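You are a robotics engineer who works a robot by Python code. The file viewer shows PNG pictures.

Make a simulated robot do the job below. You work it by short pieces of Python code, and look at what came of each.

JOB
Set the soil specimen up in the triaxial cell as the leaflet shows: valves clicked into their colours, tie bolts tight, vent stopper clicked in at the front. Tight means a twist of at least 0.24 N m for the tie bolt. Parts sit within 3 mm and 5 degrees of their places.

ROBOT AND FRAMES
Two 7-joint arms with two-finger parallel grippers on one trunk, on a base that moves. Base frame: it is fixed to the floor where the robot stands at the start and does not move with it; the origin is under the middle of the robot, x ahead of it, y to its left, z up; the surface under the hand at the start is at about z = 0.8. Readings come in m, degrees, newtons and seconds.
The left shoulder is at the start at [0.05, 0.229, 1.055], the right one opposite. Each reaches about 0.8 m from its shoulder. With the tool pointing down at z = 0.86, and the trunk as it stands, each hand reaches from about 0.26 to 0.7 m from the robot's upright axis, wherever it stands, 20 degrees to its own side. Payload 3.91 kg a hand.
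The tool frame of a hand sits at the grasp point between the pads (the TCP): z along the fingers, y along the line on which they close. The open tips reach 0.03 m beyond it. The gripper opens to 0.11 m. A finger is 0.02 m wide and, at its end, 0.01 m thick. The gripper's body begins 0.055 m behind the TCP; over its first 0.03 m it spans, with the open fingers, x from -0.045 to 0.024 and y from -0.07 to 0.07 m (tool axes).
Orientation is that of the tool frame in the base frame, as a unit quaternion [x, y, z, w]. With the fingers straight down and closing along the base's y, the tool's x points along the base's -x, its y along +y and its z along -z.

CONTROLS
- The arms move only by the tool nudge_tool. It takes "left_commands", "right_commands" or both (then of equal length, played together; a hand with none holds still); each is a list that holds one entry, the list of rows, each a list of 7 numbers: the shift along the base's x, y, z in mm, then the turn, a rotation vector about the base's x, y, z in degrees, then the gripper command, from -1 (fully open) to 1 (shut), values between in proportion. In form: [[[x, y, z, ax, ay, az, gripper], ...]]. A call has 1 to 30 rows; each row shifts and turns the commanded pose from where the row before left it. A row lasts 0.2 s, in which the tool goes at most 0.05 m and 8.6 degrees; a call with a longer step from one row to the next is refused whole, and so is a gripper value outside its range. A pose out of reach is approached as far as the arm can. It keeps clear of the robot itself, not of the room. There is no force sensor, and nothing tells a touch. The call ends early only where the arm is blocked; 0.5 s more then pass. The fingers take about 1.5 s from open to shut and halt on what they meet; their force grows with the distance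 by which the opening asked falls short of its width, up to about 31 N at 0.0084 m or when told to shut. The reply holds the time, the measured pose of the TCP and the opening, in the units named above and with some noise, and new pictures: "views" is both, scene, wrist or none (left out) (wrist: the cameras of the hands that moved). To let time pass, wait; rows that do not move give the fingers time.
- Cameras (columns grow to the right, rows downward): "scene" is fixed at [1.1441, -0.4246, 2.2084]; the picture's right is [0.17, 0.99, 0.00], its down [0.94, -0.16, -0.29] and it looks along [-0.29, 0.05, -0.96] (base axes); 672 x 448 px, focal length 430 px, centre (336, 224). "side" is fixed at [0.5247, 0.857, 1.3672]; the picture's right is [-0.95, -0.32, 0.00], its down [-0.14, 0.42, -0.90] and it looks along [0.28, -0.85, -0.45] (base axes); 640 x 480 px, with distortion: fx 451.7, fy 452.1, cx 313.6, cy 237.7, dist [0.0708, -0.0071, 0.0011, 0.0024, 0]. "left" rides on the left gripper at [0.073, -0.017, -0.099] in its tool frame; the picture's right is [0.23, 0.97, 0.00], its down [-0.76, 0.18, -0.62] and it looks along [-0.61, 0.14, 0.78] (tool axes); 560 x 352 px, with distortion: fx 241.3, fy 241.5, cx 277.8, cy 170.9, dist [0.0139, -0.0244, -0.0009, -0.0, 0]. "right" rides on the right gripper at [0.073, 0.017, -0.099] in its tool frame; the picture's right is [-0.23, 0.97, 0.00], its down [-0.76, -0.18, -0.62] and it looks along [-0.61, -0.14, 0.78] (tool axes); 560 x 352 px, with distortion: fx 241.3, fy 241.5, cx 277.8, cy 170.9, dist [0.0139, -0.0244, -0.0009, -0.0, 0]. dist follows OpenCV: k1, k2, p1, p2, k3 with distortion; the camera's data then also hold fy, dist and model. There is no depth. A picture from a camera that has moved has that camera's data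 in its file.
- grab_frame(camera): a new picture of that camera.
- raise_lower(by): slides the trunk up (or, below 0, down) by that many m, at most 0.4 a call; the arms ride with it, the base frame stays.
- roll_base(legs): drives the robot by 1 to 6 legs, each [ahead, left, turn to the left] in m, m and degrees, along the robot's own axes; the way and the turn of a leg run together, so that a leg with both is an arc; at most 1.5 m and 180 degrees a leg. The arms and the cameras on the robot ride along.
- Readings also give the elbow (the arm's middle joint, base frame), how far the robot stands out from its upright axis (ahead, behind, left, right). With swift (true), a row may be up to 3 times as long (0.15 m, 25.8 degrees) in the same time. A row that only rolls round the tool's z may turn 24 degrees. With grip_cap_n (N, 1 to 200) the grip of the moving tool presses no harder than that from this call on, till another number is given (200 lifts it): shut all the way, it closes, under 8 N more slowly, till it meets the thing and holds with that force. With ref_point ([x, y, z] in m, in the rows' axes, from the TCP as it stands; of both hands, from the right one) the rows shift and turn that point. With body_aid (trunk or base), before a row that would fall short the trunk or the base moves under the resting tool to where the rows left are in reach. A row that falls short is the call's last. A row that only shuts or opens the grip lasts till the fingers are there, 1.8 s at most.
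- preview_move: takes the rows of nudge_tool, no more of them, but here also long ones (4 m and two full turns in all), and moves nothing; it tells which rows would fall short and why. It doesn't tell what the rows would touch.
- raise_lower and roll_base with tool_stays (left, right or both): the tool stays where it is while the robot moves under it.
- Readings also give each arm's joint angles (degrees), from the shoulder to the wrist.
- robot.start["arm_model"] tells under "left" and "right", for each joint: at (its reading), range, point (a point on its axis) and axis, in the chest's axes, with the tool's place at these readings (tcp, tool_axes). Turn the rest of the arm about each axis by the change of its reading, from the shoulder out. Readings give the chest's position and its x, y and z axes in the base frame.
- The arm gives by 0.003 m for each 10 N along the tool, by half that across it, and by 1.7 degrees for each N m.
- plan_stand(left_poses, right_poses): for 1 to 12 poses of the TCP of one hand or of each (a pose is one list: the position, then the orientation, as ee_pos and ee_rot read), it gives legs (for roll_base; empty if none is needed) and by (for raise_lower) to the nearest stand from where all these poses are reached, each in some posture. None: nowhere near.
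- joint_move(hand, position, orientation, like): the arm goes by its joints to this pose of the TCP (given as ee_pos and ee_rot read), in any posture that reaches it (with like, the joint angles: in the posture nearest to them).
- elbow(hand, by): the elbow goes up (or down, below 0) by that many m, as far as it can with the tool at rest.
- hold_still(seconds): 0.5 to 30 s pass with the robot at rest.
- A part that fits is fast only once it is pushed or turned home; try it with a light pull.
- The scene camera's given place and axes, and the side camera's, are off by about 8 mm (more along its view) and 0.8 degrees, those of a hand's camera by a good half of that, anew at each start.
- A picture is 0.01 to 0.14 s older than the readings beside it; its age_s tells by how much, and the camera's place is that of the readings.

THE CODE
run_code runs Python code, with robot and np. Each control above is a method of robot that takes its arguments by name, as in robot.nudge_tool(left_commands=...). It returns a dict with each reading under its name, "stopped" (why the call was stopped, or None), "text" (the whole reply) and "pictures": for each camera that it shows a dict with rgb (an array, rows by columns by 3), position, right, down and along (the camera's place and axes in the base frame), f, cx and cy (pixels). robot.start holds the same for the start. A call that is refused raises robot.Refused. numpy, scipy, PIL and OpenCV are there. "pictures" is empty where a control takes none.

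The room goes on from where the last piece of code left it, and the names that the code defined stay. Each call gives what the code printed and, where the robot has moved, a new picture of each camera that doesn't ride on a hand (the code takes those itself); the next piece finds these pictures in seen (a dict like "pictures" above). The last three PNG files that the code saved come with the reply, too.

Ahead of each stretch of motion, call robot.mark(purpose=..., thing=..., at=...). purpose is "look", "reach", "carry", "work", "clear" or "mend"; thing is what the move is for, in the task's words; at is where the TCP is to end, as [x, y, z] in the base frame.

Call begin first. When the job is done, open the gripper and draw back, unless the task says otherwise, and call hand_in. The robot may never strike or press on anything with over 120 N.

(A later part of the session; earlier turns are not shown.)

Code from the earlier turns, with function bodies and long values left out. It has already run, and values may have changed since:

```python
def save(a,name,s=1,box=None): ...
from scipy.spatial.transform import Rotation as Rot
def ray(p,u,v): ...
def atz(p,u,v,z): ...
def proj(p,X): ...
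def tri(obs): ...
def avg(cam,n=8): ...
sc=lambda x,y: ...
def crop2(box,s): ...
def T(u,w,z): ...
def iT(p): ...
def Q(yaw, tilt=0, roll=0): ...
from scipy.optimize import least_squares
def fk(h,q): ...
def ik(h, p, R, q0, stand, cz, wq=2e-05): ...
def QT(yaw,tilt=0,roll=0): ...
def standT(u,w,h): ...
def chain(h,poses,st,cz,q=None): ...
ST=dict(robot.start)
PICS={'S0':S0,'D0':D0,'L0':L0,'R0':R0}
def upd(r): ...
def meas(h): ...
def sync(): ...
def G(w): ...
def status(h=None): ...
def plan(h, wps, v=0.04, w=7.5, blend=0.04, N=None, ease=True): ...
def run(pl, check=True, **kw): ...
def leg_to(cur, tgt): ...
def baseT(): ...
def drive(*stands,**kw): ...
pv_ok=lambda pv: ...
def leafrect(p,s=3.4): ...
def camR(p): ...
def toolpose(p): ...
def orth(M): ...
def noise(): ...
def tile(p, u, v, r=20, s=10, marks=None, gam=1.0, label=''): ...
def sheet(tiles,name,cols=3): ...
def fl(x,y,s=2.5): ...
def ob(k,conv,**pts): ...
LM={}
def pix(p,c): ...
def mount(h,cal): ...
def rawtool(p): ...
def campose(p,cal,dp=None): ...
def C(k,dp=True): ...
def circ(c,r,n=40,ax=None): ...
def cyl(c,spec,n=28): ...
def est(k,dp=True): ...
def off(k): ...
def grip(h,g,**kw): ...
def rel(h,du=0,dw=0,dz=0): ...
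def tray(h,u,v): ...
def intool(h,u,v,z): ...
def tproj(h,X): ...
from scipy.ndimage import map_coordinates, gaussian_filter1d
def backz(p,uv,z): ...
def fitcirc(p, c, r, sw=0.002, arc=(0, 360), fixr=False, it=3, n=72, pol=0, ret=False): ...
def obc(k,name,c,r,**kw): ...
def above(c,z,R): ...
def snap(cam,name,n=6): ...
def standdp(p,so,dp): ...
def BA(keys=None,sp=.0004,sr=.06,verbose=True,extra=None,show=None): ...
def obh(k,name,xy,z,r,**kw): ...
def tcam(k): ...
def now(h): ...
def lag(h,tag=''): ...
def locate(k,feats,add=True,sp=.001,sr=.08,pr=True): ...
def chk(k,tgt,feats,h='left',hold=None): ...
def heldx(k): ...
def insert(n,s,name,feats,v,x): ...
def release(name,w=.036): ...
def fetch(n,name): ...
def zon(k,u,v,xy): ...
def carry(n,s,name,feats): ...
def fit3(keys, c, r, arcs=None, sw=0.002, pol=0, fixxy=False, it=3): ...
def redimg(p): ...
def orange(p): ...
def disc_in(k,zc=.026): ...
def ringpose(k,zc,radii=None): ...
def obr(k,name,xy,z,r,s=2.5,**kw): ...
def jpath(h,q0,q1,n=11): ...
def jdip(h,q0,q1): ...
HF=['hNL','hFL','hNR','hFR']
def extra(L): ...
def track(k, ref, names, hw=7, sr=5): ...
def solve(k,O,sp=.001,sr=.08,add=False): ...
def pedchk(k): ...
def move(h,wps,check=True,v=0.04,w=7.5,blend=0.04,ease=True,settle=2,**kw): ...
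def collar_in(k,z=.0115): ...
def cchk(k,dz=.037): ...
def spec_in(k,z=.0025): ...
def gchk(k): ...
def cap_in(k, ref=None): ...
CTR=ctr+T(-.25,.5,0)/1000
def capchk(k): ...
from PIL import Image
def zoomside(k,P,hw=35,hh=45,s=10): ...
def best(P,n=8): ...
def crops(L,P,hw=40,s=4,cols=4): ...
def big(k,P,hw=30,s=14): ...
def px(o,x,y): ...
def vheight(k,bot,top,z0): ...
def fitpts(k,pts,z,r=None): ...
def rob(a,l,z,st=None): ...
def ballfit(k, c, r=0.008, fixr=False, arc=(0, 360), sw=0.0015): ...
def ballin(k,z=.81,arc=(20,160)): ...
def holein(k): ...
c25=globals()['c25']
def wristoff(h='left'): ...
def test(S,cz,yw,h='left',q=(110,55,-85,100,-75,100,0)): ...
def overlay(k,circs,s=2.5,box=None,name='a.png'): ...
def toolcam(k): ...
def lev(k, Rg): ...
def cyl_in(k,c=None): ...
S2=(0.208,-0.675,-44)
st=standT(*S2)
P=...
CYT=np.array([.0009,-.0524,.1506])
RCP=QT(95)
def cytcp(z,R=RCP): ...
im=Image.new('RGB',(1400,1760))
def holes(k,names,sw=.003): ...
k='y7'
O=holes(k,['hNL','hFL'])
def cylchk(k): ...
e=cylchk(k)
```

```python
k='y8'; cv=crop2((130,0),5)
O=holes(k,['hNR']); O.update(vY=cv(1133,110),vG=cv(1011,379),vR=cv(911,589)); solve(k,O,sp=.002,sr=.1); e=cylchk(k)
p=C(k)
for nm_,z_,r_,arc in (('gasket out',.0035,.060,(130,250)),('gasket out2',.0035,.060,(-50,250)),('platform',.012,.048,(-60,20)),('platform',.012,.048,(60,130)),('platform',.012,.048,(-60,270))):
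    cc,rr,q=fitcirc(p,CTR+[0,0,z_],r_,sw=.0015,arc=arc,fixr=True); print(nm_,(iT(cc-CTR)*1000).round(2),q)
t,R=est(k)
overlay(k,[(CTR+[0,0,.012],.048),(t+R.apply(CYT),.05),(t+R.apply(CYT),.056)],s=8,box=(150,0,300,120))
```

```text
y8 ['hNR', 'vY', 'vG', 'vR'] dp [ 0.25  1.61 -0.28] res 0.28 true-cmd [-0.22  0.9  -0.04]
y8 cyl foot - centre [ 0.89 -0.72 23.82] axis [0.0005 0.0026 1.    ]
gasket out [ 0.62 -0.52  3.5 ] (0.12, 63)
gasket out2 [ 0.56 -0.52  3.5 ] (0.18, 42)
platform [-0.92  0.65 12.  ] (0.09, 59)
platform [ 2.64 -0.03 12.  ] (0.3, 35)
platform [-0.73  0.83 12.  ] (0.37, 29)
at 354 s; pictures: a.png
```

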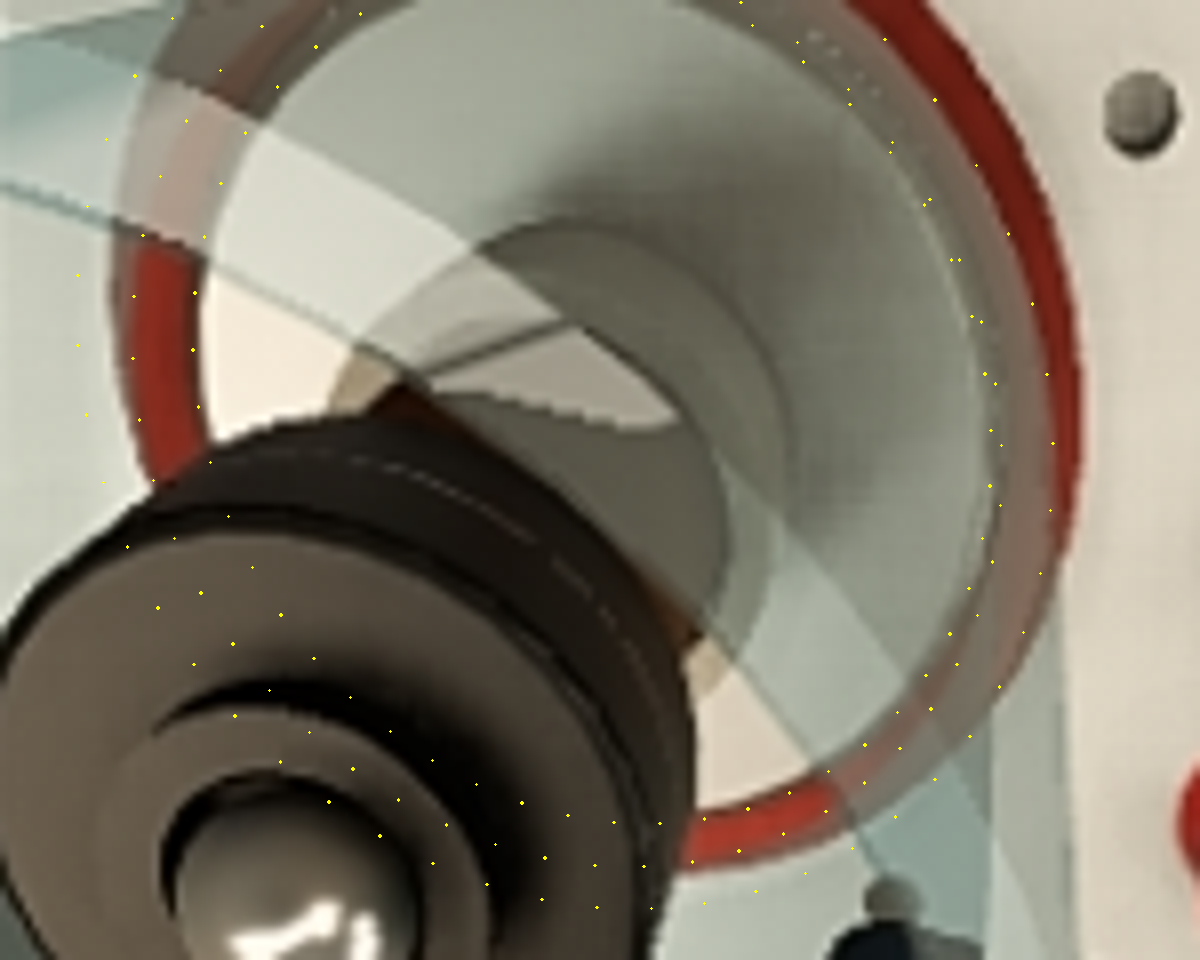

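```python
move('left',[(rel('left',-.9,.7,-8),RCP,1.0),(rel('left',-.9,.7,-16),RCP,1.0,.004)],v=.008,settle=2); lag('left')
ln=['hNR','vY','vG','vR']
k='y9'; snap('left',k); solve(k,track(k,'y8',ln,hw=7),sp=.002); e=cylchk(k); cyl_in(k)
if e[2]<9.5:
    move('left',[(rel('left',-e[0],-e[1],2.5-e[2]),RCP,1.0)],v=.003,settle=3); lag('left')
    k='y10'; snap('left',k); solve(k,track(k,'y8',ln,hw=7),sp=.002); e=cylchk(k); cyl_in(k)
Image.fromarray(PICS[k]['rgb']).crop((130,0,410,176)).resize((1400,880),Image.BICUBIC).save('a.png')
```

```text
z 0.9855 lag [ 0.89  1.56 -1.19] rot [-0.07  0.18  0.14] w 0.0059
y9 ['hNR', 'vY', 'vG', 'vR'] dp [-0.32 -0.43  0.82] res 0.1 true-cmd [ 0.57  1.12 -0.37]
y9 cyl foot - centre [0.4  0.43 7.36] axis [0.003  0.0011 1.    ]
y9 tool [ -1.33 -52.24 150.6 ] 48.75 (0.47, 25)
y9 tool [ -0.71 -50.67 150.6 ] 55.33 (0.49, 24)
y9 tool [  0.88 -52.33  -8.9 ] 49.54 (0.09, 54)
 z 0.9830 lag [-0.38  0.97  1.22] rot [-0.07  0.04  0.02] w 0.0059
y10 ['hNR', 'vY', 'vG', 'vR'] dp [0.33 0.13 0.87] res 0.09 true-cmd [-0.05  1.11  2.09]
y10 cyl foot - centre [-0.26 -0.06  5.09] axis [0.0007 0.0008 1.    ]
y10 tool [  0.87 -53.4  150.6 ] 49.27 (0.41, 28)
y10 tool [  1.26 -50.58 150.6 ] 57.24 (0.34, 33)
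y10 tool [  0.88 -52.33  -8.9 ] 49.55 (0.08, 56)
at 357 s; pictures: scene, side, a.png
```

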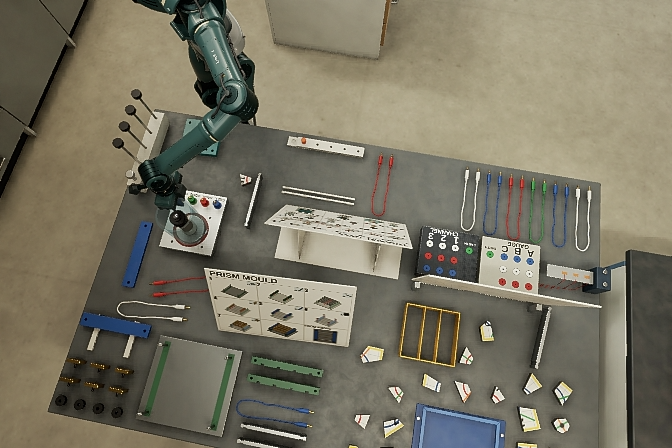

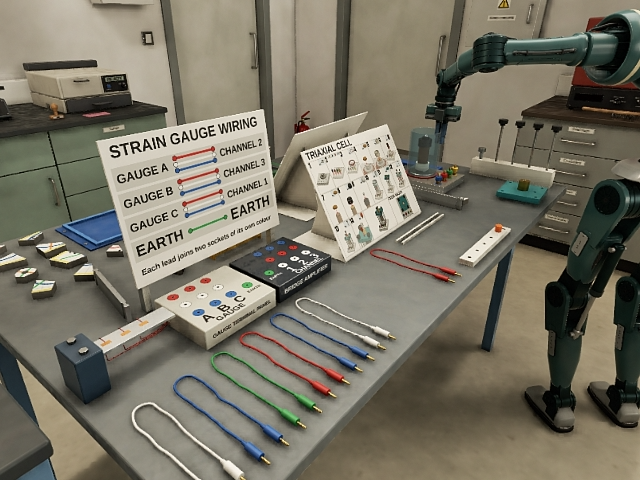

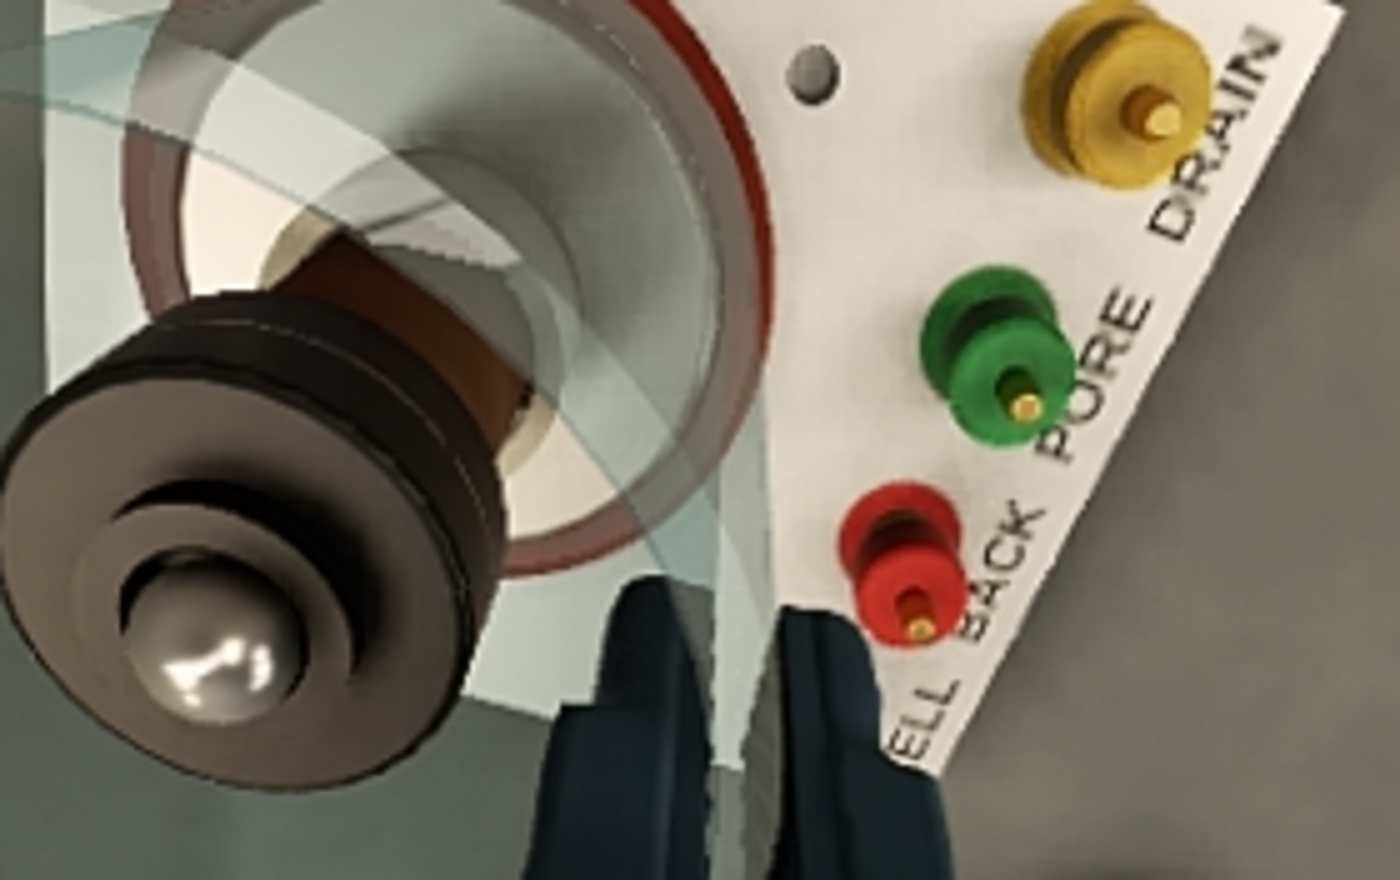

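```python
robot.mark(purpose='clear',thing='clear cylinder',at=list(rel('left',0,0,65)))
move('left',[(rel('left',0,0,1.2),RCP,1.0)],v=.004,settle=0)
grip('left',G(.02))
move('left',[(rel('left',0,0,66),RCP,G(.022))],v=.025,settle=2); lag('left')
k='y11'; snap('left',k); O=track(k,'y8',ln,hw=7); O.update(holes(k,['hNL','hNR','hFL'])); solve(k,O,sp=.002)
ct,rt,q=fitcirc(C(k),CTR+[0,0,.1635],.05,sw=.003); print('top inner',(iT(ct-CTR)*1000).round(2),rt,q)
ct2,rt2,q=fitcirc(C(k),CTR+[0,0,.1635],.056,sw=.003); print('top outer',(iT(ct2-CTR)*1000).round(2),rt2,q)
Image.fromarray(PICS[k]['rgb']).resize((1400,880),Image.BICUBIC).save('a.png')
print({n:iT(LM[n]).round(4) for n in LM if n[0]=='p' or n=='boss'})
```

```text
width 0.02 None
 z 1.0475 lag [ 0.01  0.02 -1.48] rot [-0.1  -0.11  0.24] w 0.0223
  skip hFL (0.22, 36) 4.41
y11 ['hNR', 'vY', 'vG', 'vR', 'hNL'] dp [-0.09  0.31  1.46] res 0.21 true-cmd [-0.07  0.33 -0.02]
top inner [  0.42   0.34 163.5 ] 0.05042530953275149 (0.32, 34)
top outer [ -0.06   0.35 163.5 ] 0.056113987558208255 (0.1, 49)
{'plugA': array([0.5019, 0.0625, 0.806 ]), 'plugB': array([0.5014, 0.0237, 0.8061]), 'pNR': array([ 0.5109, -0.6872,  0.8259]), 'pNL': array([ 0.5044, -0.5841,  0.8258]), 'pFR': array([ 0.6142, -0.6809,  0.8259]), 'pFL': array([ 0.6081, -0.5771,  0.8258]), 'pV': array([ 0.5212, -0.6344,  0.8258]), 'boss': array([ 0.5596, -0.6329,  0.8574]), 'ped': array([ 0.9079, -0.5708,  0.8585])}
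at 359 s; pictures: scene, side, a.png
```

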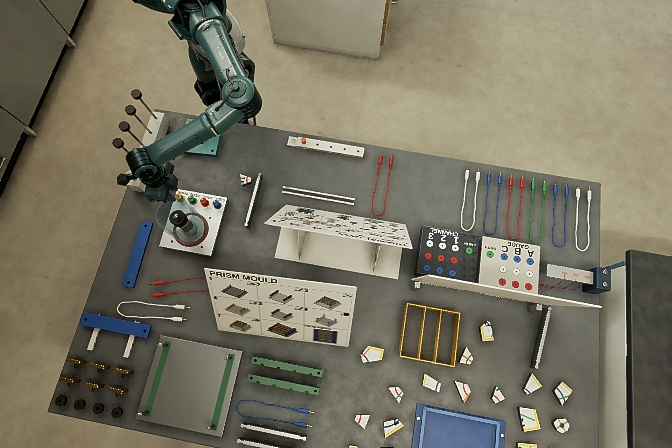

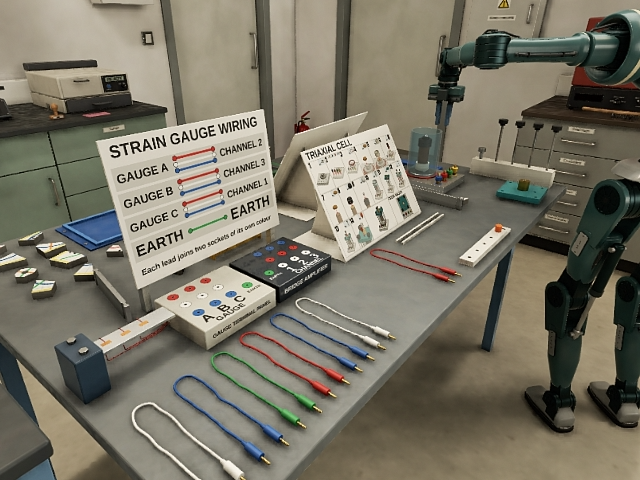

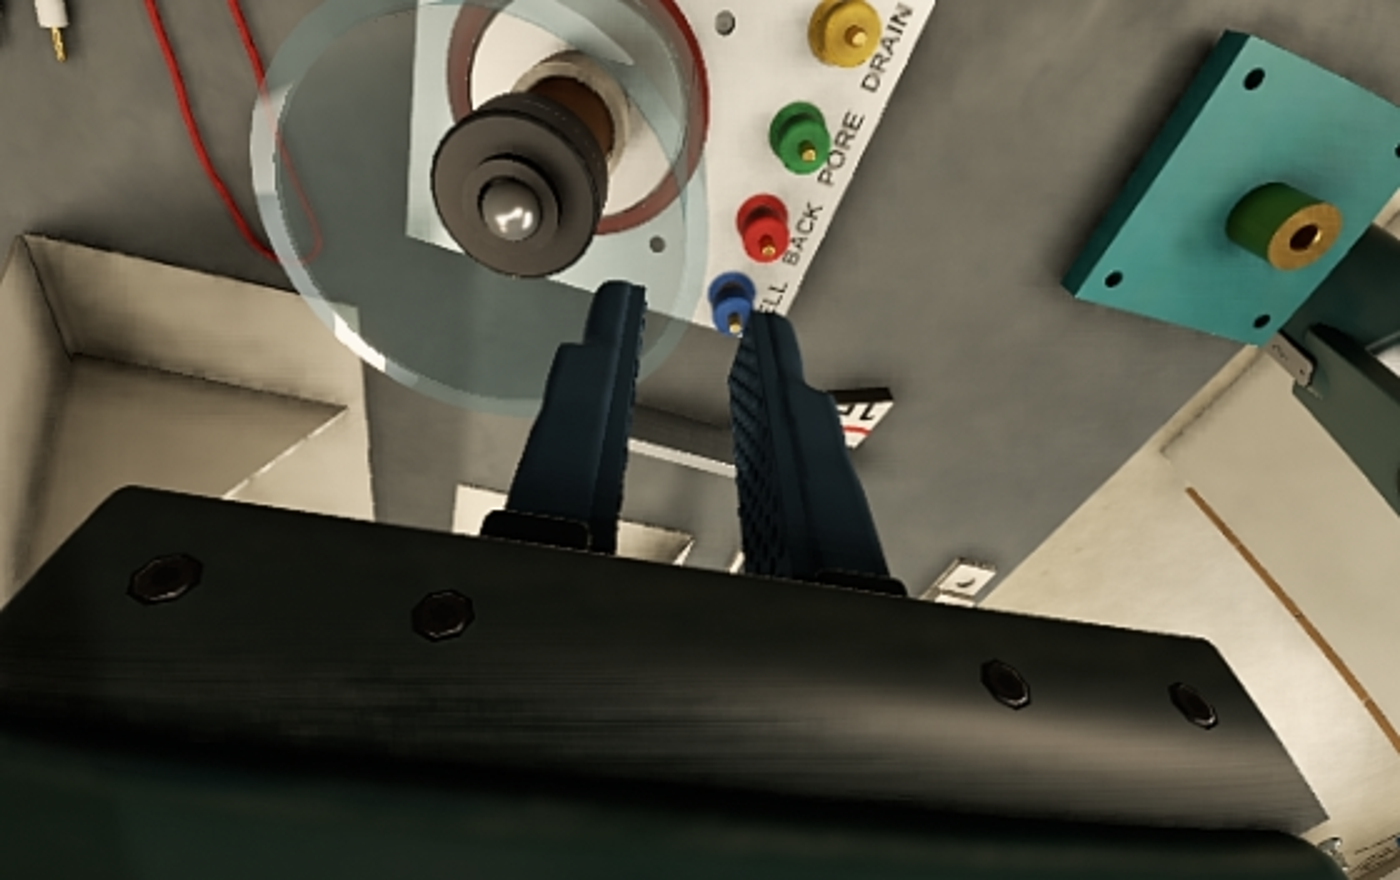

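```python
PC=np.mean([LM[n] for n in('pNR','pNL','pFR','pFL')],0); RP=QT(100)
robot.mark(purpose='reach',thing='top plate',at=list(np.r_[PC[:2],.86]))
wps=[(T(.78,-.59,1.045),QT(96),G(.035)),(T(.62,-.625,.96),RP,G(.058)),(np.r_[PC[:2],.908],RP,G(.058),.025)]
move('left',wps+[(np.r_[PC[:2],.86],RP,G(.058))],check='only')
move('left',wps,settle=3); status()
k='t1'; snap('left',k); Image.fromarray(PICS[k]['rgb']).resize((1400,880),Image.BICUBIC).save('a.png')
```

```text
every row is in reach
left T [ 0.561  -0.6309  0.9082] meas-cmd mm [1.6 1.4 0.2] rot [0.02 0.26 0.12] w 0.0576 q [  72.   76. -121.  138. -132.   64.   38.] elb [ 0.68 -0.39  1.24]
right T [ 0.313  -1.0845  1.2476] meas-cmd mm [-0.9  0.3  0.6] rot [ 0.    0.   -0.11] w 0.0319 q [116.  57. -89. 119. -66. 103.  20.] elb [ 0.03 -1.17  1.36]
t 361.9 base [ 0.2102 -0.6759] -44.0 chest z 1.2803 stopped None
at 362 s; pictures: scene, side, a.png
```

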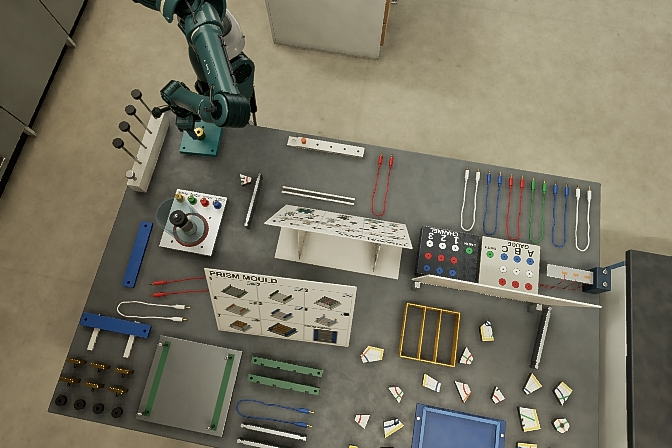

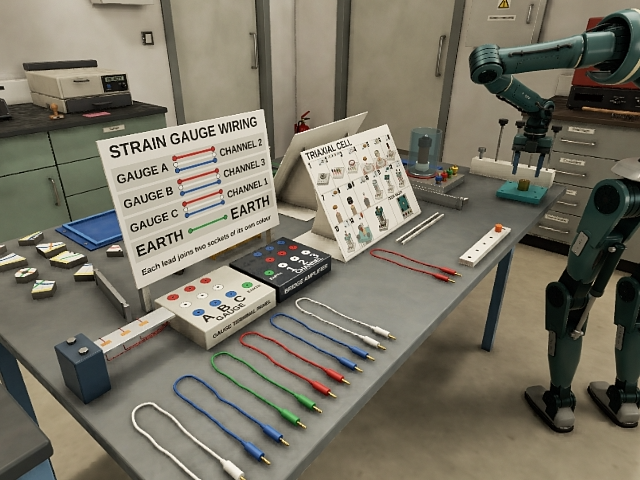

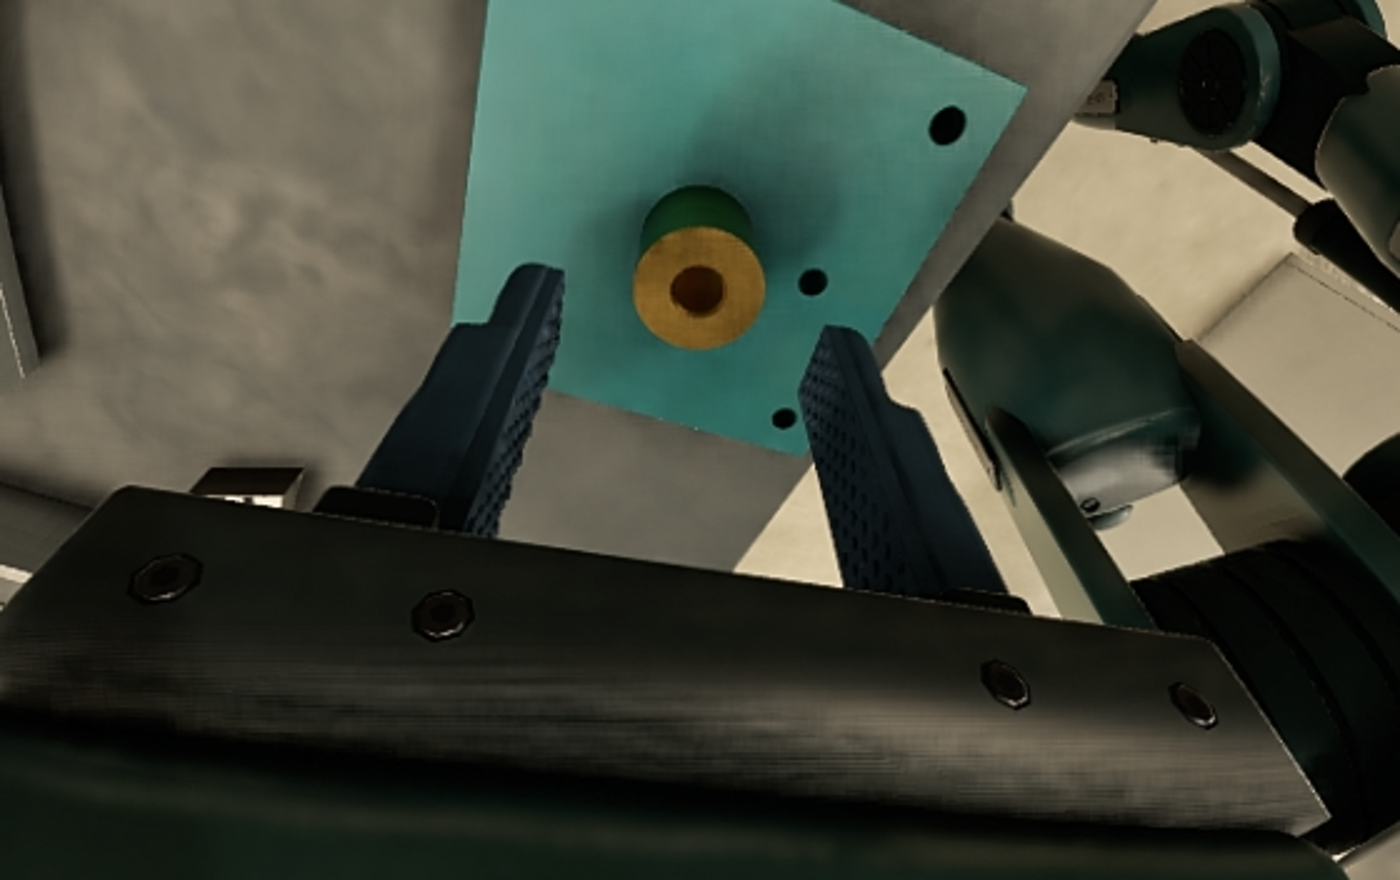

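```python
k='t1'; p=C(k); PH={}
for n in('pNR','pNL','pV'):
    cc,rr,q=fitcirc(p,LM[n],.0045,sw=.003,pol=1); PH[n]=cc; print(n,iT(cc).round(4),round(rr*1000,2),q)
cb,rb,q=fitcirc(p,LM['boss'],.018,sw=.004); print('boss',iT(cb),rb,q)
ch,rh,q=fitcirc(p,cb,.007,sw=.002); print('bore',iT(ch),rh,q)
cf,rf,q=fitcirc(p,np.r_[cb[:2],.8258],rb,sw=.003,arc=(200,350),fixr=True); print('foot',iT(cf),rf,q)
d=iT(PH['pNL']-PH['pNR']); print('yaw',np.degrees(np.arctan2(d[1],d[0]))-90,np.linalg.norm(d))
for kk in ('y6','y7','y11'):
    H={}
    for n in('pNR','pNL','pFR','pFL','pV'):
        cc,rr,q=fitcirc(C(kk),LM[n],.0045,sw=.004,pol=1)
        if q[1]>45 and abs(rr-.0045)<.001: H[n]=cc
    print(kk,{n:iT(v)[:2].round(4) for n,v in H.items()})
t,R=est(k); print(iT(t),iT(off(k)))
print({n:iT(LM[n]).round(4) for n in HF})
```

```text
pNR [ 0.511  -0.6883  0.8259] 4.74 (0.04, 72)
pNL [ 0.5046 -0.585   0.8258] 4.58 (0.09, 61)
pV [ 0.5217 -0.6357  0.8258] 4.5 (0.04, 72)
boss [ 0.5594 -0.633   0.8574] 0.016976014108233278 (0.05, 71)
bore [ 0.5594 -0.6329  0.8574] 0.0073566711227166905 (0.06, 65)
foot [ 0.5594 -0.6332  0.8258] 0.016976014108233278 (0.08, 65)
yaw 3.5814328183041795 0.10349957426771099
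y6 {'pNR': array([ 0.5102, -0.6896]), 'pNL': array([ 0.5039, -0.5855]), 'pFR': array([ 0.614 , -0.6828]), 'pV': array([ 0.521 , -0.6368])}
y7 {'pNR': array([ 0.5087, -0.6856]), 'pNL': array([ 0.5029, -0.5816]), 'pFR': array([ 0.6126, -0.6798]), 'pFL': array([ 0.6071, -0.5756])}
y11 {'pNL': array([ 0.5023, -0.5848]), 'pFR': array([ 0.6134, -0.6822]), 'pFL': array([ 0.6068, -0.5781])}
[ 0.5612 -0.6308  0.907 ] [ 0.0018  0.0016 -0.001 ]
{'hNL': array([ 0.8566, -0.5192,  0.8282]), 'hFL': array([ 0.9603, -0.5205,  0.8282]), 'hNR': array([ 0.8553, -0.623 ,  0.8282]), 'hFR': array([ 0.959 , -0.6243,  0.8282])}
at 362 s; pictures: none, as the robot has not moved
```

```python
BS=cb.copy(); o_=off('t1')
tg=np.r_[BS[:2],.860]-o_*[.7,.7,0]
move('left',[(tg+[0,0,.025],RP,G(.05)),(tg,RP,G(.046))],v=.016,settle=3); lag('left')
k='t2'; snap('left',k); p=C(k); cb2,rb2,q=fitcirc(p,BS,.017,sw=.003); t,R=est(k); print('boss-tcp',iT(cb2-t)*1000,rb2,q)
Image.fromarray(PICS[k]['rgb']).resize((1400,880),Image.BICUBIC).save('a.png')
```

```text
z 0.8595 lag [ 1.72  0.06 -0.55] rot [-0.19  0.14 -0.04] w 0.0456
boss-tcp [ 0.6217  1.0093 -2.0409] 0.017023264164983346 (0.04, 70)
at 364 s; pictures: scene, side, a.png
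```

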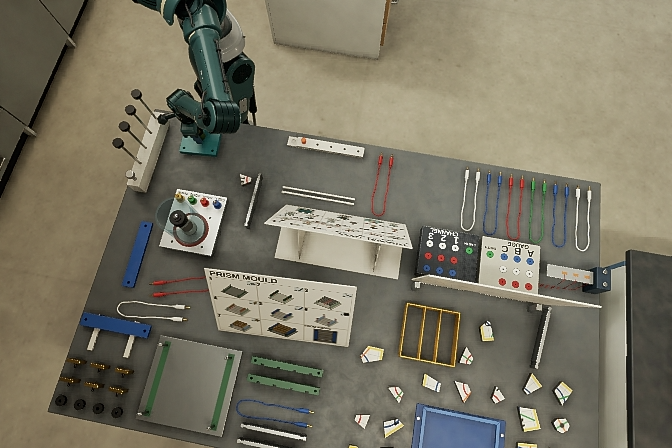

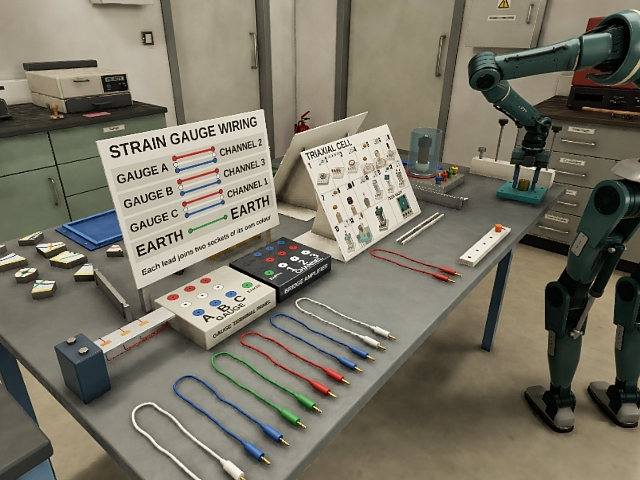

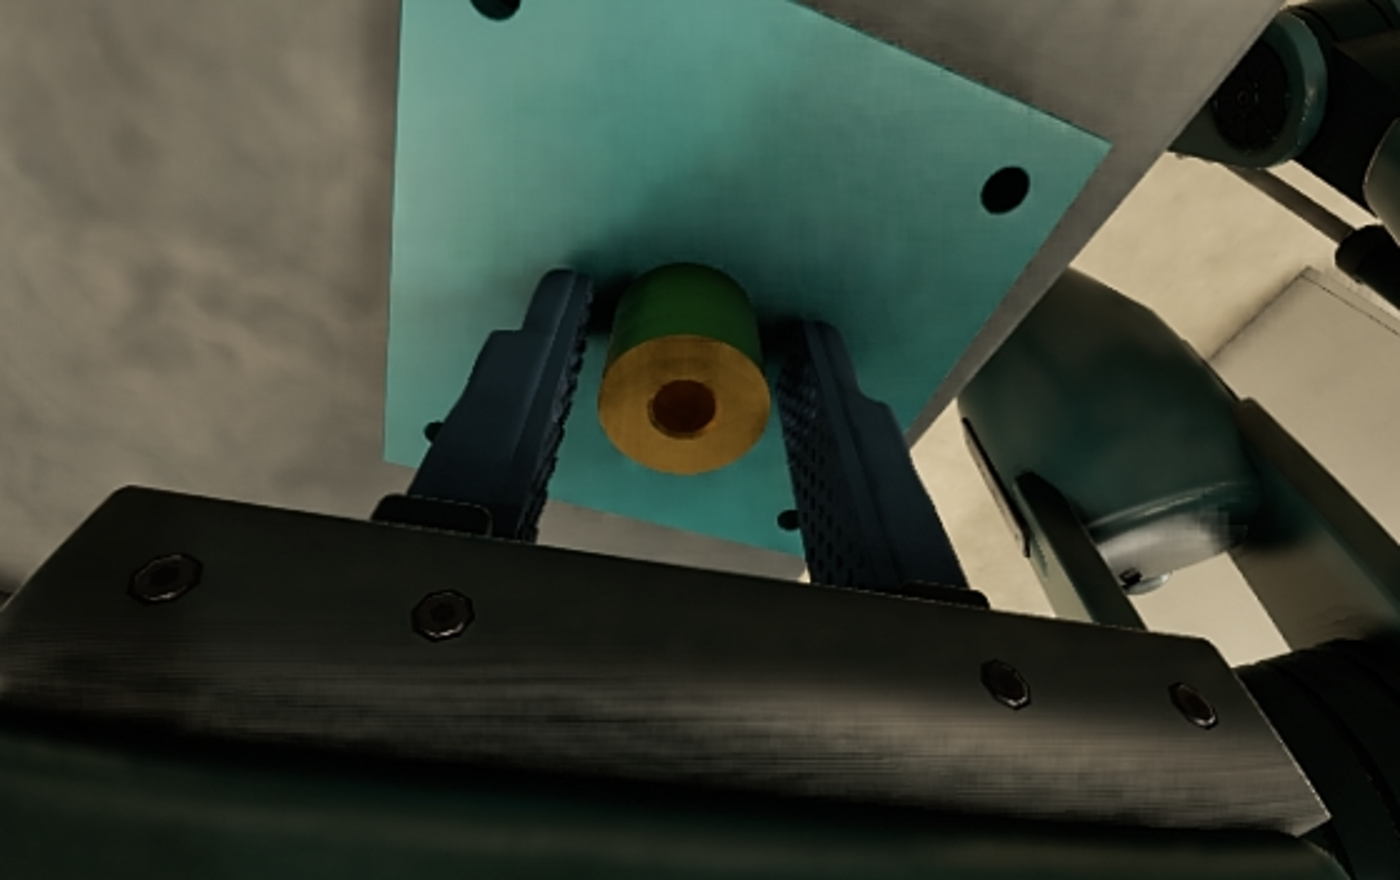

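```python
move('left',[(rel('left',.6,.9,0),RP,G(.039))],v=.002,settle=0)
grip('left',1.0,grip_cap_n=200); lag('left')
k='t3'; snap('left',k); t3,R3=est(k); PZ=.8258-t3[2]; BZ=.8574-t3[2]
def edge(p,A,B,sw=.003,n=30):
    # straight edge near A-B on their level; returns a point and the direction
    A=np.array(A);B=np.array(B); img=p['rgb'].astype(float)
    for _ in range(2):
        d=(B-A)/np.linalg.norm(B-A); nrm=np.array([-d[1],d[0],0]); s_=np.linspace(-sw,sw,41); P0=A+np.linspace(0,1,n)[:,None]*(B-A)
        uv=proj(p,(P0[:,None]+s_[None,:,None]*nrm).reshape(-1,3)).reshape(n,41,2)
        pr=np.stack([map_coordinates(img[...,i],[uv[...,1],uv[...,0]],order=3,mode='nearest') for i in range(3)],-1); g=np.linalg.norm(gaussian_filter1d(pr,1.5,axis=1,order=1),axis=-1)
        j=g[:,2:-2].argmax(1)+2; i=np.arange(n); den=g[i,j-1]-2*g[i,j]+g[i,j+1]; y=s_[j]+np.clip(.5*(g[i,j-1]-g[i,j+1])/np.minimum(den,-1e-9),-1,1)*(s_[1]-s_[0]); x=np.linspace(0,1,n)
        so=least_squares(lambda a:a[0]+a[1]*x-y,[np.median(y),0],loss='cauchy',f_scale=1e-4,x_scale=1e-3); A,B=A+so.x[0]*nrm,B+(so.x[0]+so.x[1])*nrm; sw=max(.001,sw*.5)
    d=iT(B-A); return A,B,np.degrees(np.arctan2(d[1],d[0])),round(np.median(abs(so.fun))*1000,3)
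def Pl(a,b,yaw,c,z): y=np.radians(yaw); return np.r_[(c+T(a*np.cos(y)-b*np.sin(y),a*np.sin(y)+b*np.cos(y),0))[:2],z]
def plate_in(k):
    p=lev(k,RP); cb,rb,q=fitcirc(p,[0,0,BZ],.017,sw=.003); cf,_,qf=fitcirc(p,np.r_[cb[:2],PZ],.017,sw=.002,arc=(220,340),fixr=True)
    h,rh,qh=fitcirc(p,Pl(-.052,-.052,3.6,cb,PZ),.0046,sw=.003,pol=1); d=iT(h-cb)
    e1=edge(p,Pl(.066,-.045,3.6,cb,PZ),Pl(.066,.06,3.6,cb,PZ)); e2=edge(p,Pl(-.066,-.06,3.6,cb,PZ),Pl(-.066,.04,3.6,cb,PZ)); e3=edge(p,Pl(-.06,-.066,3.6,cb,PZ),Pl(0,-.066,3.6,cb,PZ))
    print(k,'boss',(iT(cb)*1000).round(2),round(rb*1000,2),'foot',(iT(cf)*1000).round(2),'pNR',(iT(h)*1000).round(2),'yaw hole %.2f r %.2f'%(np.degrees(np.arctan2(d[1],d[0]))+135,np.linalg.norm(d[:2])*1000),'edges',round(e1[2]-90,2),e1[3],round(e2[2]-90,2),e2[3],round(e3[2],2),e3[3],'width %.1f'%(np.linalg.norm(e1[0]-e2[0]-(e1[1]-e1[0])*((e1[0]-e2[0])@(e1[1]-e1[0]))/np.linalg.norm(e1[1]-e1[0])**2)*1000))
    return cb
plate_in('t2'); plate_in('t3'); print('tool yaw err',iT((R3*RP.inv()).as_rotvec(degrees=True)))
robot.mark(purpose='carry',thing='top plate',at=list(CTR+[0,0,.215]))
move('left',[(rel('left',2,0,18),RP,1.0)],v=.008,settle=3); lag('left')
k='t4'; snap('left',k); plate_in(k)
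Image.fromarray(PICS[k]['rgb']).resize((1400,880),Image.BICUBIC).save('a.png')
```

```text
width 0.0339 None
 z 0.8590 lag [ 1.09  0.92 -0.95] rot [-0.21 -0.    0.07] w 0.0339
t2 boss [ 0.74  0.75 -1.65] 16.97 foot [  0.79   0.78 -33.25] pNR [-47.38 -54.4  -33.25] yaw hole 3.90 r 73.19 edges 3.57 0.081 4.03 0.111 3.71 0.041 width 132.4
t3 boss [ 0.15 -0.17 -1.65] 16.97 foot [  0.18  -0.13 -33.25] pNR [-48.22 -55.24 -33.25] yaw hole 3.70 r 73.29 edges 3.51 0.055 3.45 0.181 3.64 0.03 width 132.7
tool yaw err [-0.21   -0.0014  0.0701]
 z 0.8794 lag [0.43 0.1  1.43] rot [-0.32  0.22 -0.09] w 0.0337
t4 boss [ 0.34 -0.71 -1.65] 16.83 foot [  0.29  -0.47 -33.25] pNR [-49.11 -54.19 -33.25] yaw hole 2.24 r 72.84 edges 2.15 0.058 2.15 0.083 2.24 0.033 width 131.7
at 366 s; pictures: scene, side, a.png
```

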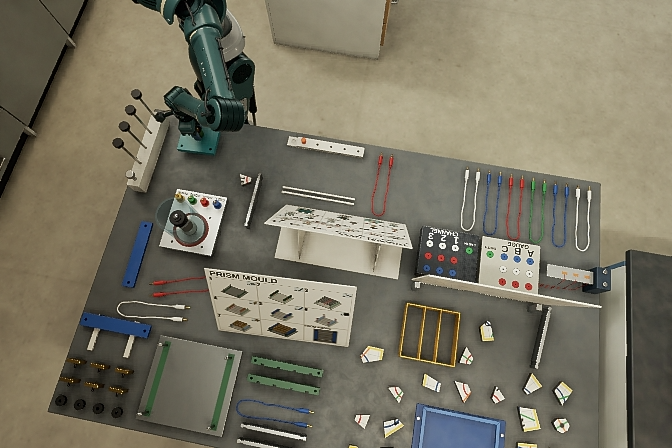

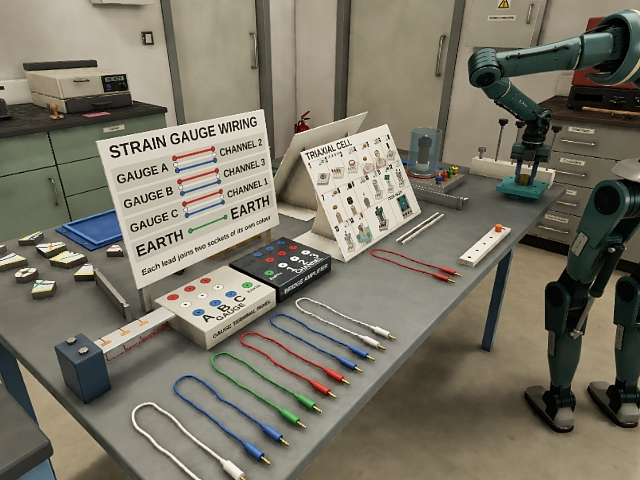

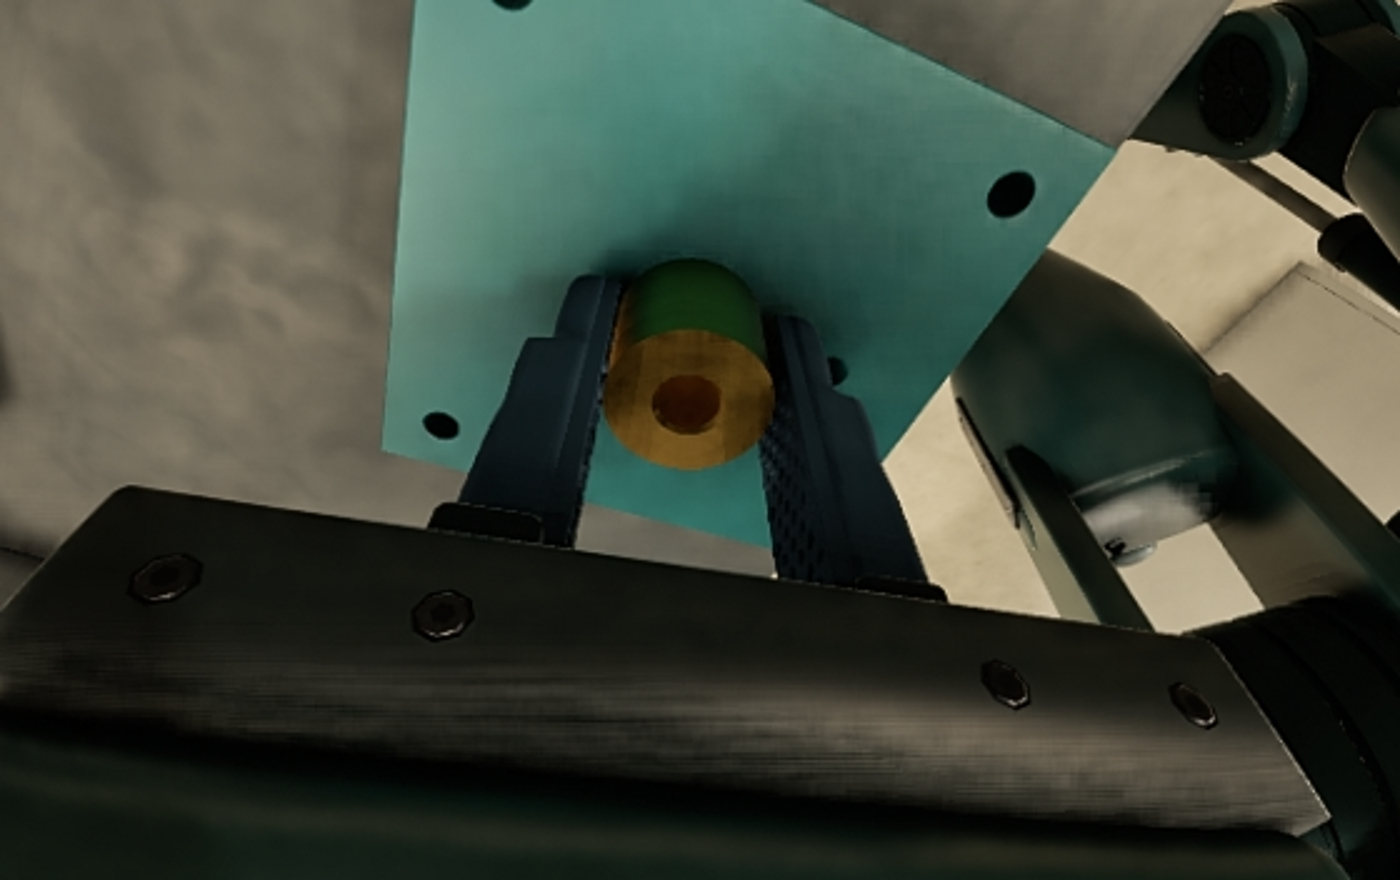

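```python
RP2=QT(97.1)
move('left',[(T(.60,-.628,.925),RP,1.0),(T(.67,-.61,1.02),QT(99),1.0),(T(.76,-.59,1.075),QT(98),1.0),(np.r_[CTR[:2],1.072],RP2,1.0)],v=.032,settle=3); lag('left'); status()
k='t5'; snap('left',k); plate_in(k)
Image.fromarray(PICS[k]['rgb']).resize((1400,880),Image.BICUBIC).save('a.png')
snap('side','s21'); zoomside('s21',CTR+[0,0,.15],hw=45,hh=60,s=8).save('b.png')
```

```text
z 1.0688 lag [ 1.82  1.12 -3.17] rot [-0.04  0.17  0.03] w 0.0313
left T [ 0.9088 -0.5702  1.0702] meas-cmd mm [ 1.3  1.  -1.8] rot [-0.08  0.32 -0.07] w 0.0313 q [  97.   79. -101.   77.  -88.   86.  -41.] elb [ 0.67 -0.38  1.29]
right T [ 0.3144 -1.0839  1.2466] meas-cmd mm [ 0.6  1.  -0.4] rot [ 0.    0.   -0.11] w 0.0319 q [117.  57. -90. 118. -66. 103.  20.] elb [ 0.03 -1.17  1.36]
t 370.5 base [ 0.2102 -0.6759] -44.0 chest z 1.2773 stopped None
t5 boss [ 1.38 -3.13 -1.65] 16.34 foot [  0.91  -1.67 -33.25] pNR [-47.61 -57.39 -33.25] yaw hole 2.92 r 73.10 edges 4.66 0.407 4.03 0.626 5.88 0.746 width 133.9
at 371 s; pictures: scene, side, a.png, b.png
```

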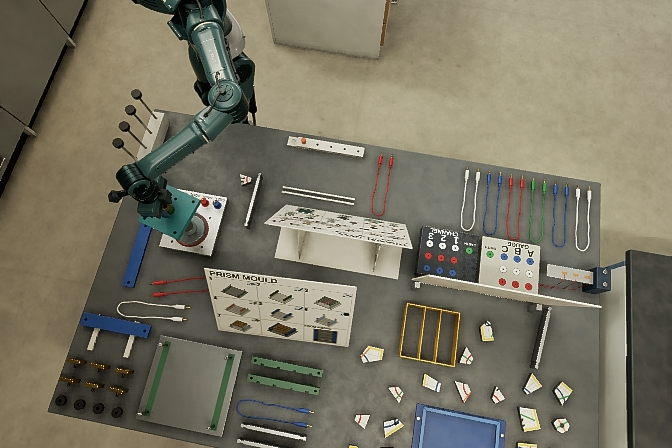

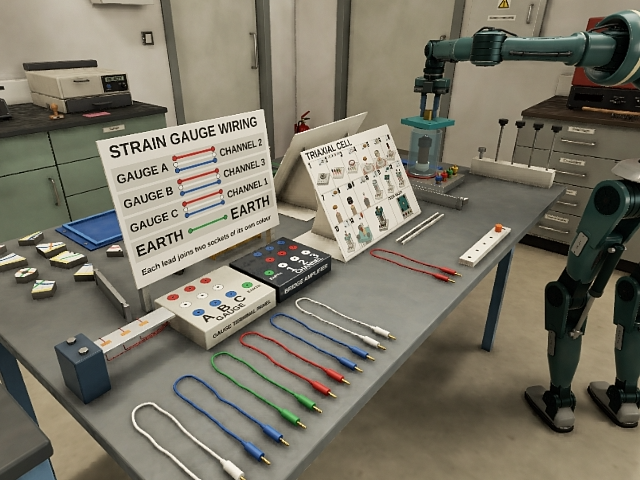

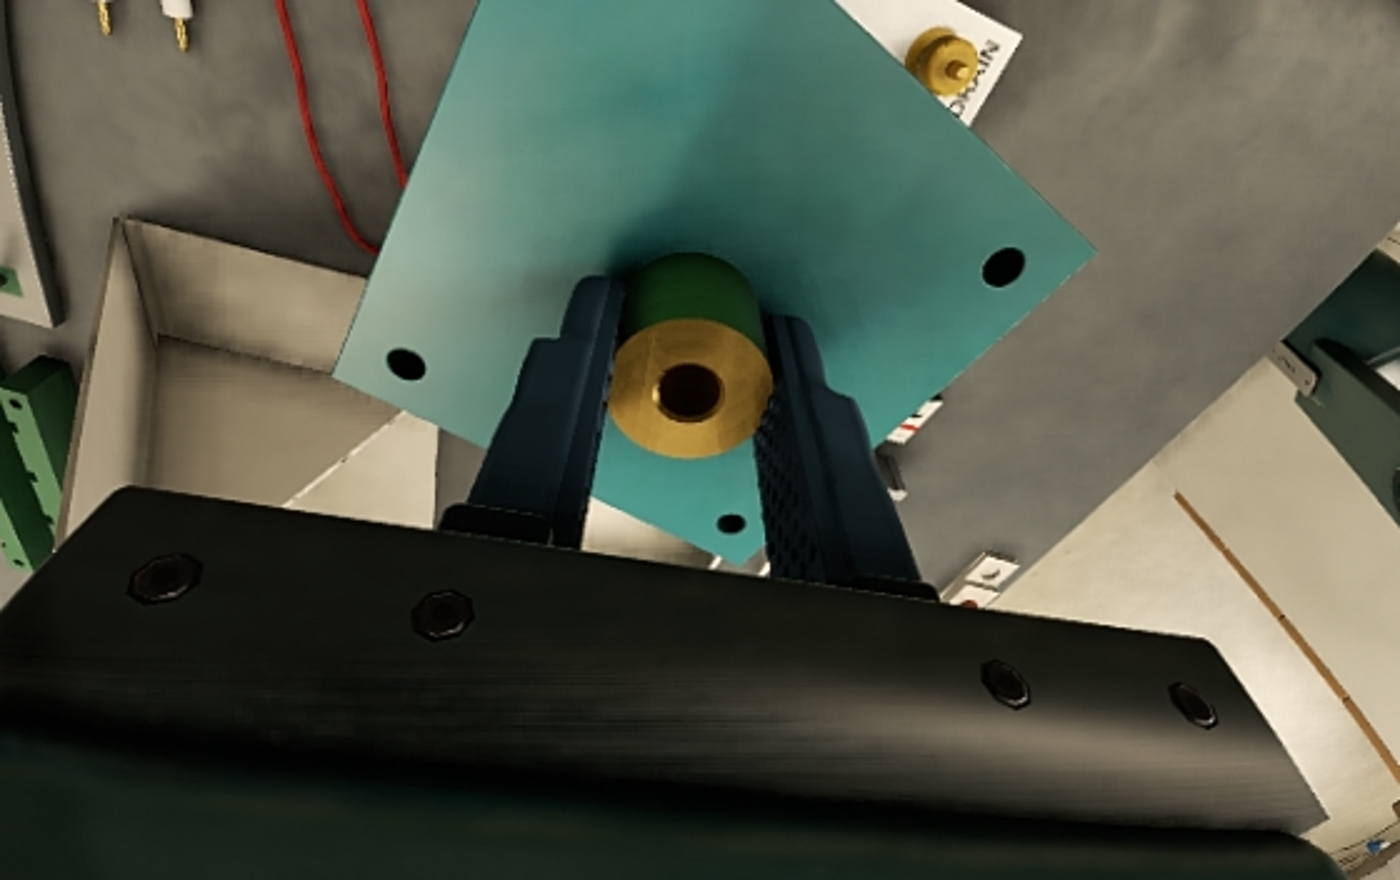

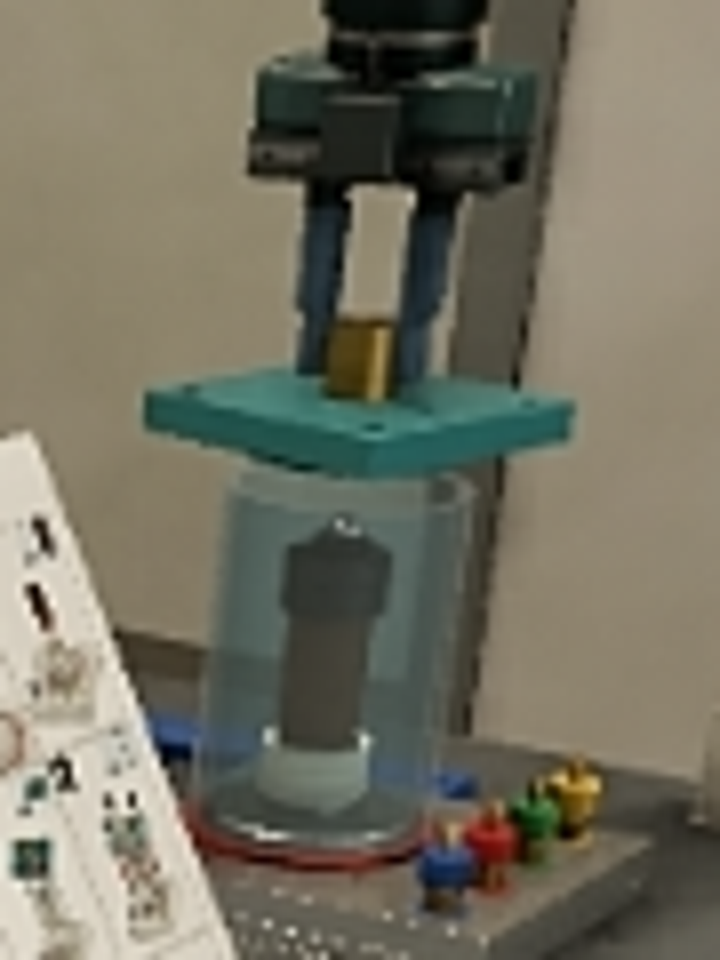

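```python
PM={'NR':(-.052,-.052,0),'NL':(-.052,.052,0),'FR':(.052,-.052,0),'FL':(.052,.052,0),'V':(-.038,0,0),'B':(0,0,.0316),'cNR':(-.066,-.066,0),'cFL':(.066,.066,0),'cNL':(-.066,.066,0),'cFR':(.066,-.066,0)}
PR_={'NR':.0046,'NL':.0046,'FR':.0046,'FL':.0046,'V':.0045,'B':.017}
def pX(x,names): return x[:3]+Rot.from_rotvec(x[3:]).apply(np.array([T(*PM[n]) for n in names]))
def plate_pose(p,O,x0,refine=True):
    # p: camera; O: name->pixel; x: plate top centre and its turn
    for it in range(3 if refine else 1):
        N=list(O); uv=np.array([O[n] for n in N]); wt=np.array([1 if n in PR_ else .3 for n in N])[:,None]
        so=least_squares(lambda x:((proj(p,pX(x,N))-uv)*wt).ravel(),x0,x_scale=1e-3); x0=so.x
        if refine and it<2:
            for n in N:
                if n in PR_:
                    cc,rr,q=fitcirc(p,pX(x0,[n])[0],PR_[n],sw=.002,pol=0 if n=='B' else 1); O[n]=tuple(proj(p,cc)[0])
    print('centre',(iT(x0[:3])*1000).round(2),'turn',iT(np.degrees(x0[3:])).round(2),'res',abs(so.fun).max().round(2)); return x0
O={'NR':c25(1004,267),'FL':c25(406,364),'NL':c25(731,523),'B':c25(690,389),'cNR':c25(1098,252),'cFL':c25(333,376)}
xin=plate_pose(lev('t5',RP2),dict(O),np.r_[0,0,-.036,0,0,-.35])
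xw=plate_pose(C('t5'),dict(O),np.r_[CTR[:2],1.03,0,0,-.35])
O4={'NR':c25(1011,194),'FL':c25(441,426),'B':c25(690,400),'cNR':c25(1117,149),'cFL':c25(383,450),'FR':c25(512,-12)}
O4.pop('FR'); plate_pose(lev('t4',RP),O4,np.r_[0,0,-.034,0,0,0.04])
# the same view of the surroundings, for the hand's true pose
k='t5'; Ov=track(k,'y11',['vY'],hw=7); print(Ov, proj(C(k),LM['vY']), iT(off(k))*1000)
```

```text
centre [  0.18  -0.17 -37.65] turn [  0.2    0.13 -14.92] res 0.47
centre [ 909.4  -570.32 1031.18] turn [  0.15   0.28 -14.89] res 0.47
centre [  0.23  -0.2  -34.32] turn [-0.44 -0.28  2.27] res 0.46
{'vY': (np.float64(384.4976543402874), np.float64(28.685830132504776))} [[386.734   29.4685]] [ 1.8208  1.1223 -3.1697]
at 371 s; pictures: none, as the robot has not moved
```

```python
snap('left','t6',n=2); print(PICS['t6']['st']['time_s'] if 'time_s' in PICS['t6']['st'] else '')
x6=plate_pose(lev('t6',RP2),dict(O),xin.copy())
# landmarks from y11 (pose known from the base's holes)
p=C('y11')
LM['f1']=atz(p,*c25(24,236),.803); LM['f2']=atz(p,*c25(59,50),.805); LM['f3']=atz(p,*c25(966,580),.808); LM['f4']=atz(p,*c25(73,354),.803)
for n in('f1','f2','f3','f4','bNR'): print(n,iT(LM[n]),proj(C('t5'),LM[n])*2.5,proj(C('y11'),LM[n])*2.5)
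Ov=track('t5','y11',['vY','f1','f2','f3','f4'],hw=10,sr=8); print({n:(np.array(v)*2.5).round(1) for n,v in Ov.items()})
print(iT(atz(C('y8'),*crop2((130,0),5)(1308,11),.8282)),iT(atz(C('y10'),*crop2((130,0),5)(1345,10),.8282)),iT(atz(C('t5'),*c25(1021,37),.8282)))
im=Image.new('RGB',(1400,700))
im.paste(overlay('t5',[(LM['vY'],.003),(LM['sY'],.0133)],s=10,box=(345,0,415,70),name=None),(0,0)); im.paste(overlay('y11',[(LM['vY'],.003),(LM['sY'],.0133)],s=10,box=(310,0,380,70),name=None),(700,0)); im.save('a.png')
```

```text
370.5
centre [  0.17  -0.17 -37.65] turn [  0.21   0.12 -14.92] res 0.48
f1 [ 1.2101 -0.402   0.803 ] [[121.828  219.8021]] [[ 23.2516 235.2504]]
f2 [ 1.1617 -0.5168  0.805 ] [[181.7799  40.7001]] [[58.2597 49.2556]]
f3 [ 0.5113 -0.3014  0.808 ] [[992.731  573.4619]] [[965.25 579.25]]
f4 [ 1.2027 -0.3193  0.803 ] [[157.3317 336.7105]] [[ 72.25 353.25]]
bNR [ 0.7728 -0.6601  0.8282] [[1026.7817   36.0249]] [[935.3237  -4.0956]]
{'vY': array([960.2,  71.4]), 'f1': array([122.1, 218.9]), 'f2': array([180.8,  38.5]), 'f3': array([989.8, 571.2])}
[ 0.7722 -0.6601  0.8282] [ 0.7724 -0.6602  0.8282] [ 0.7757 -0.6589  0.8282]
at 371 s; pictures: a.png
```

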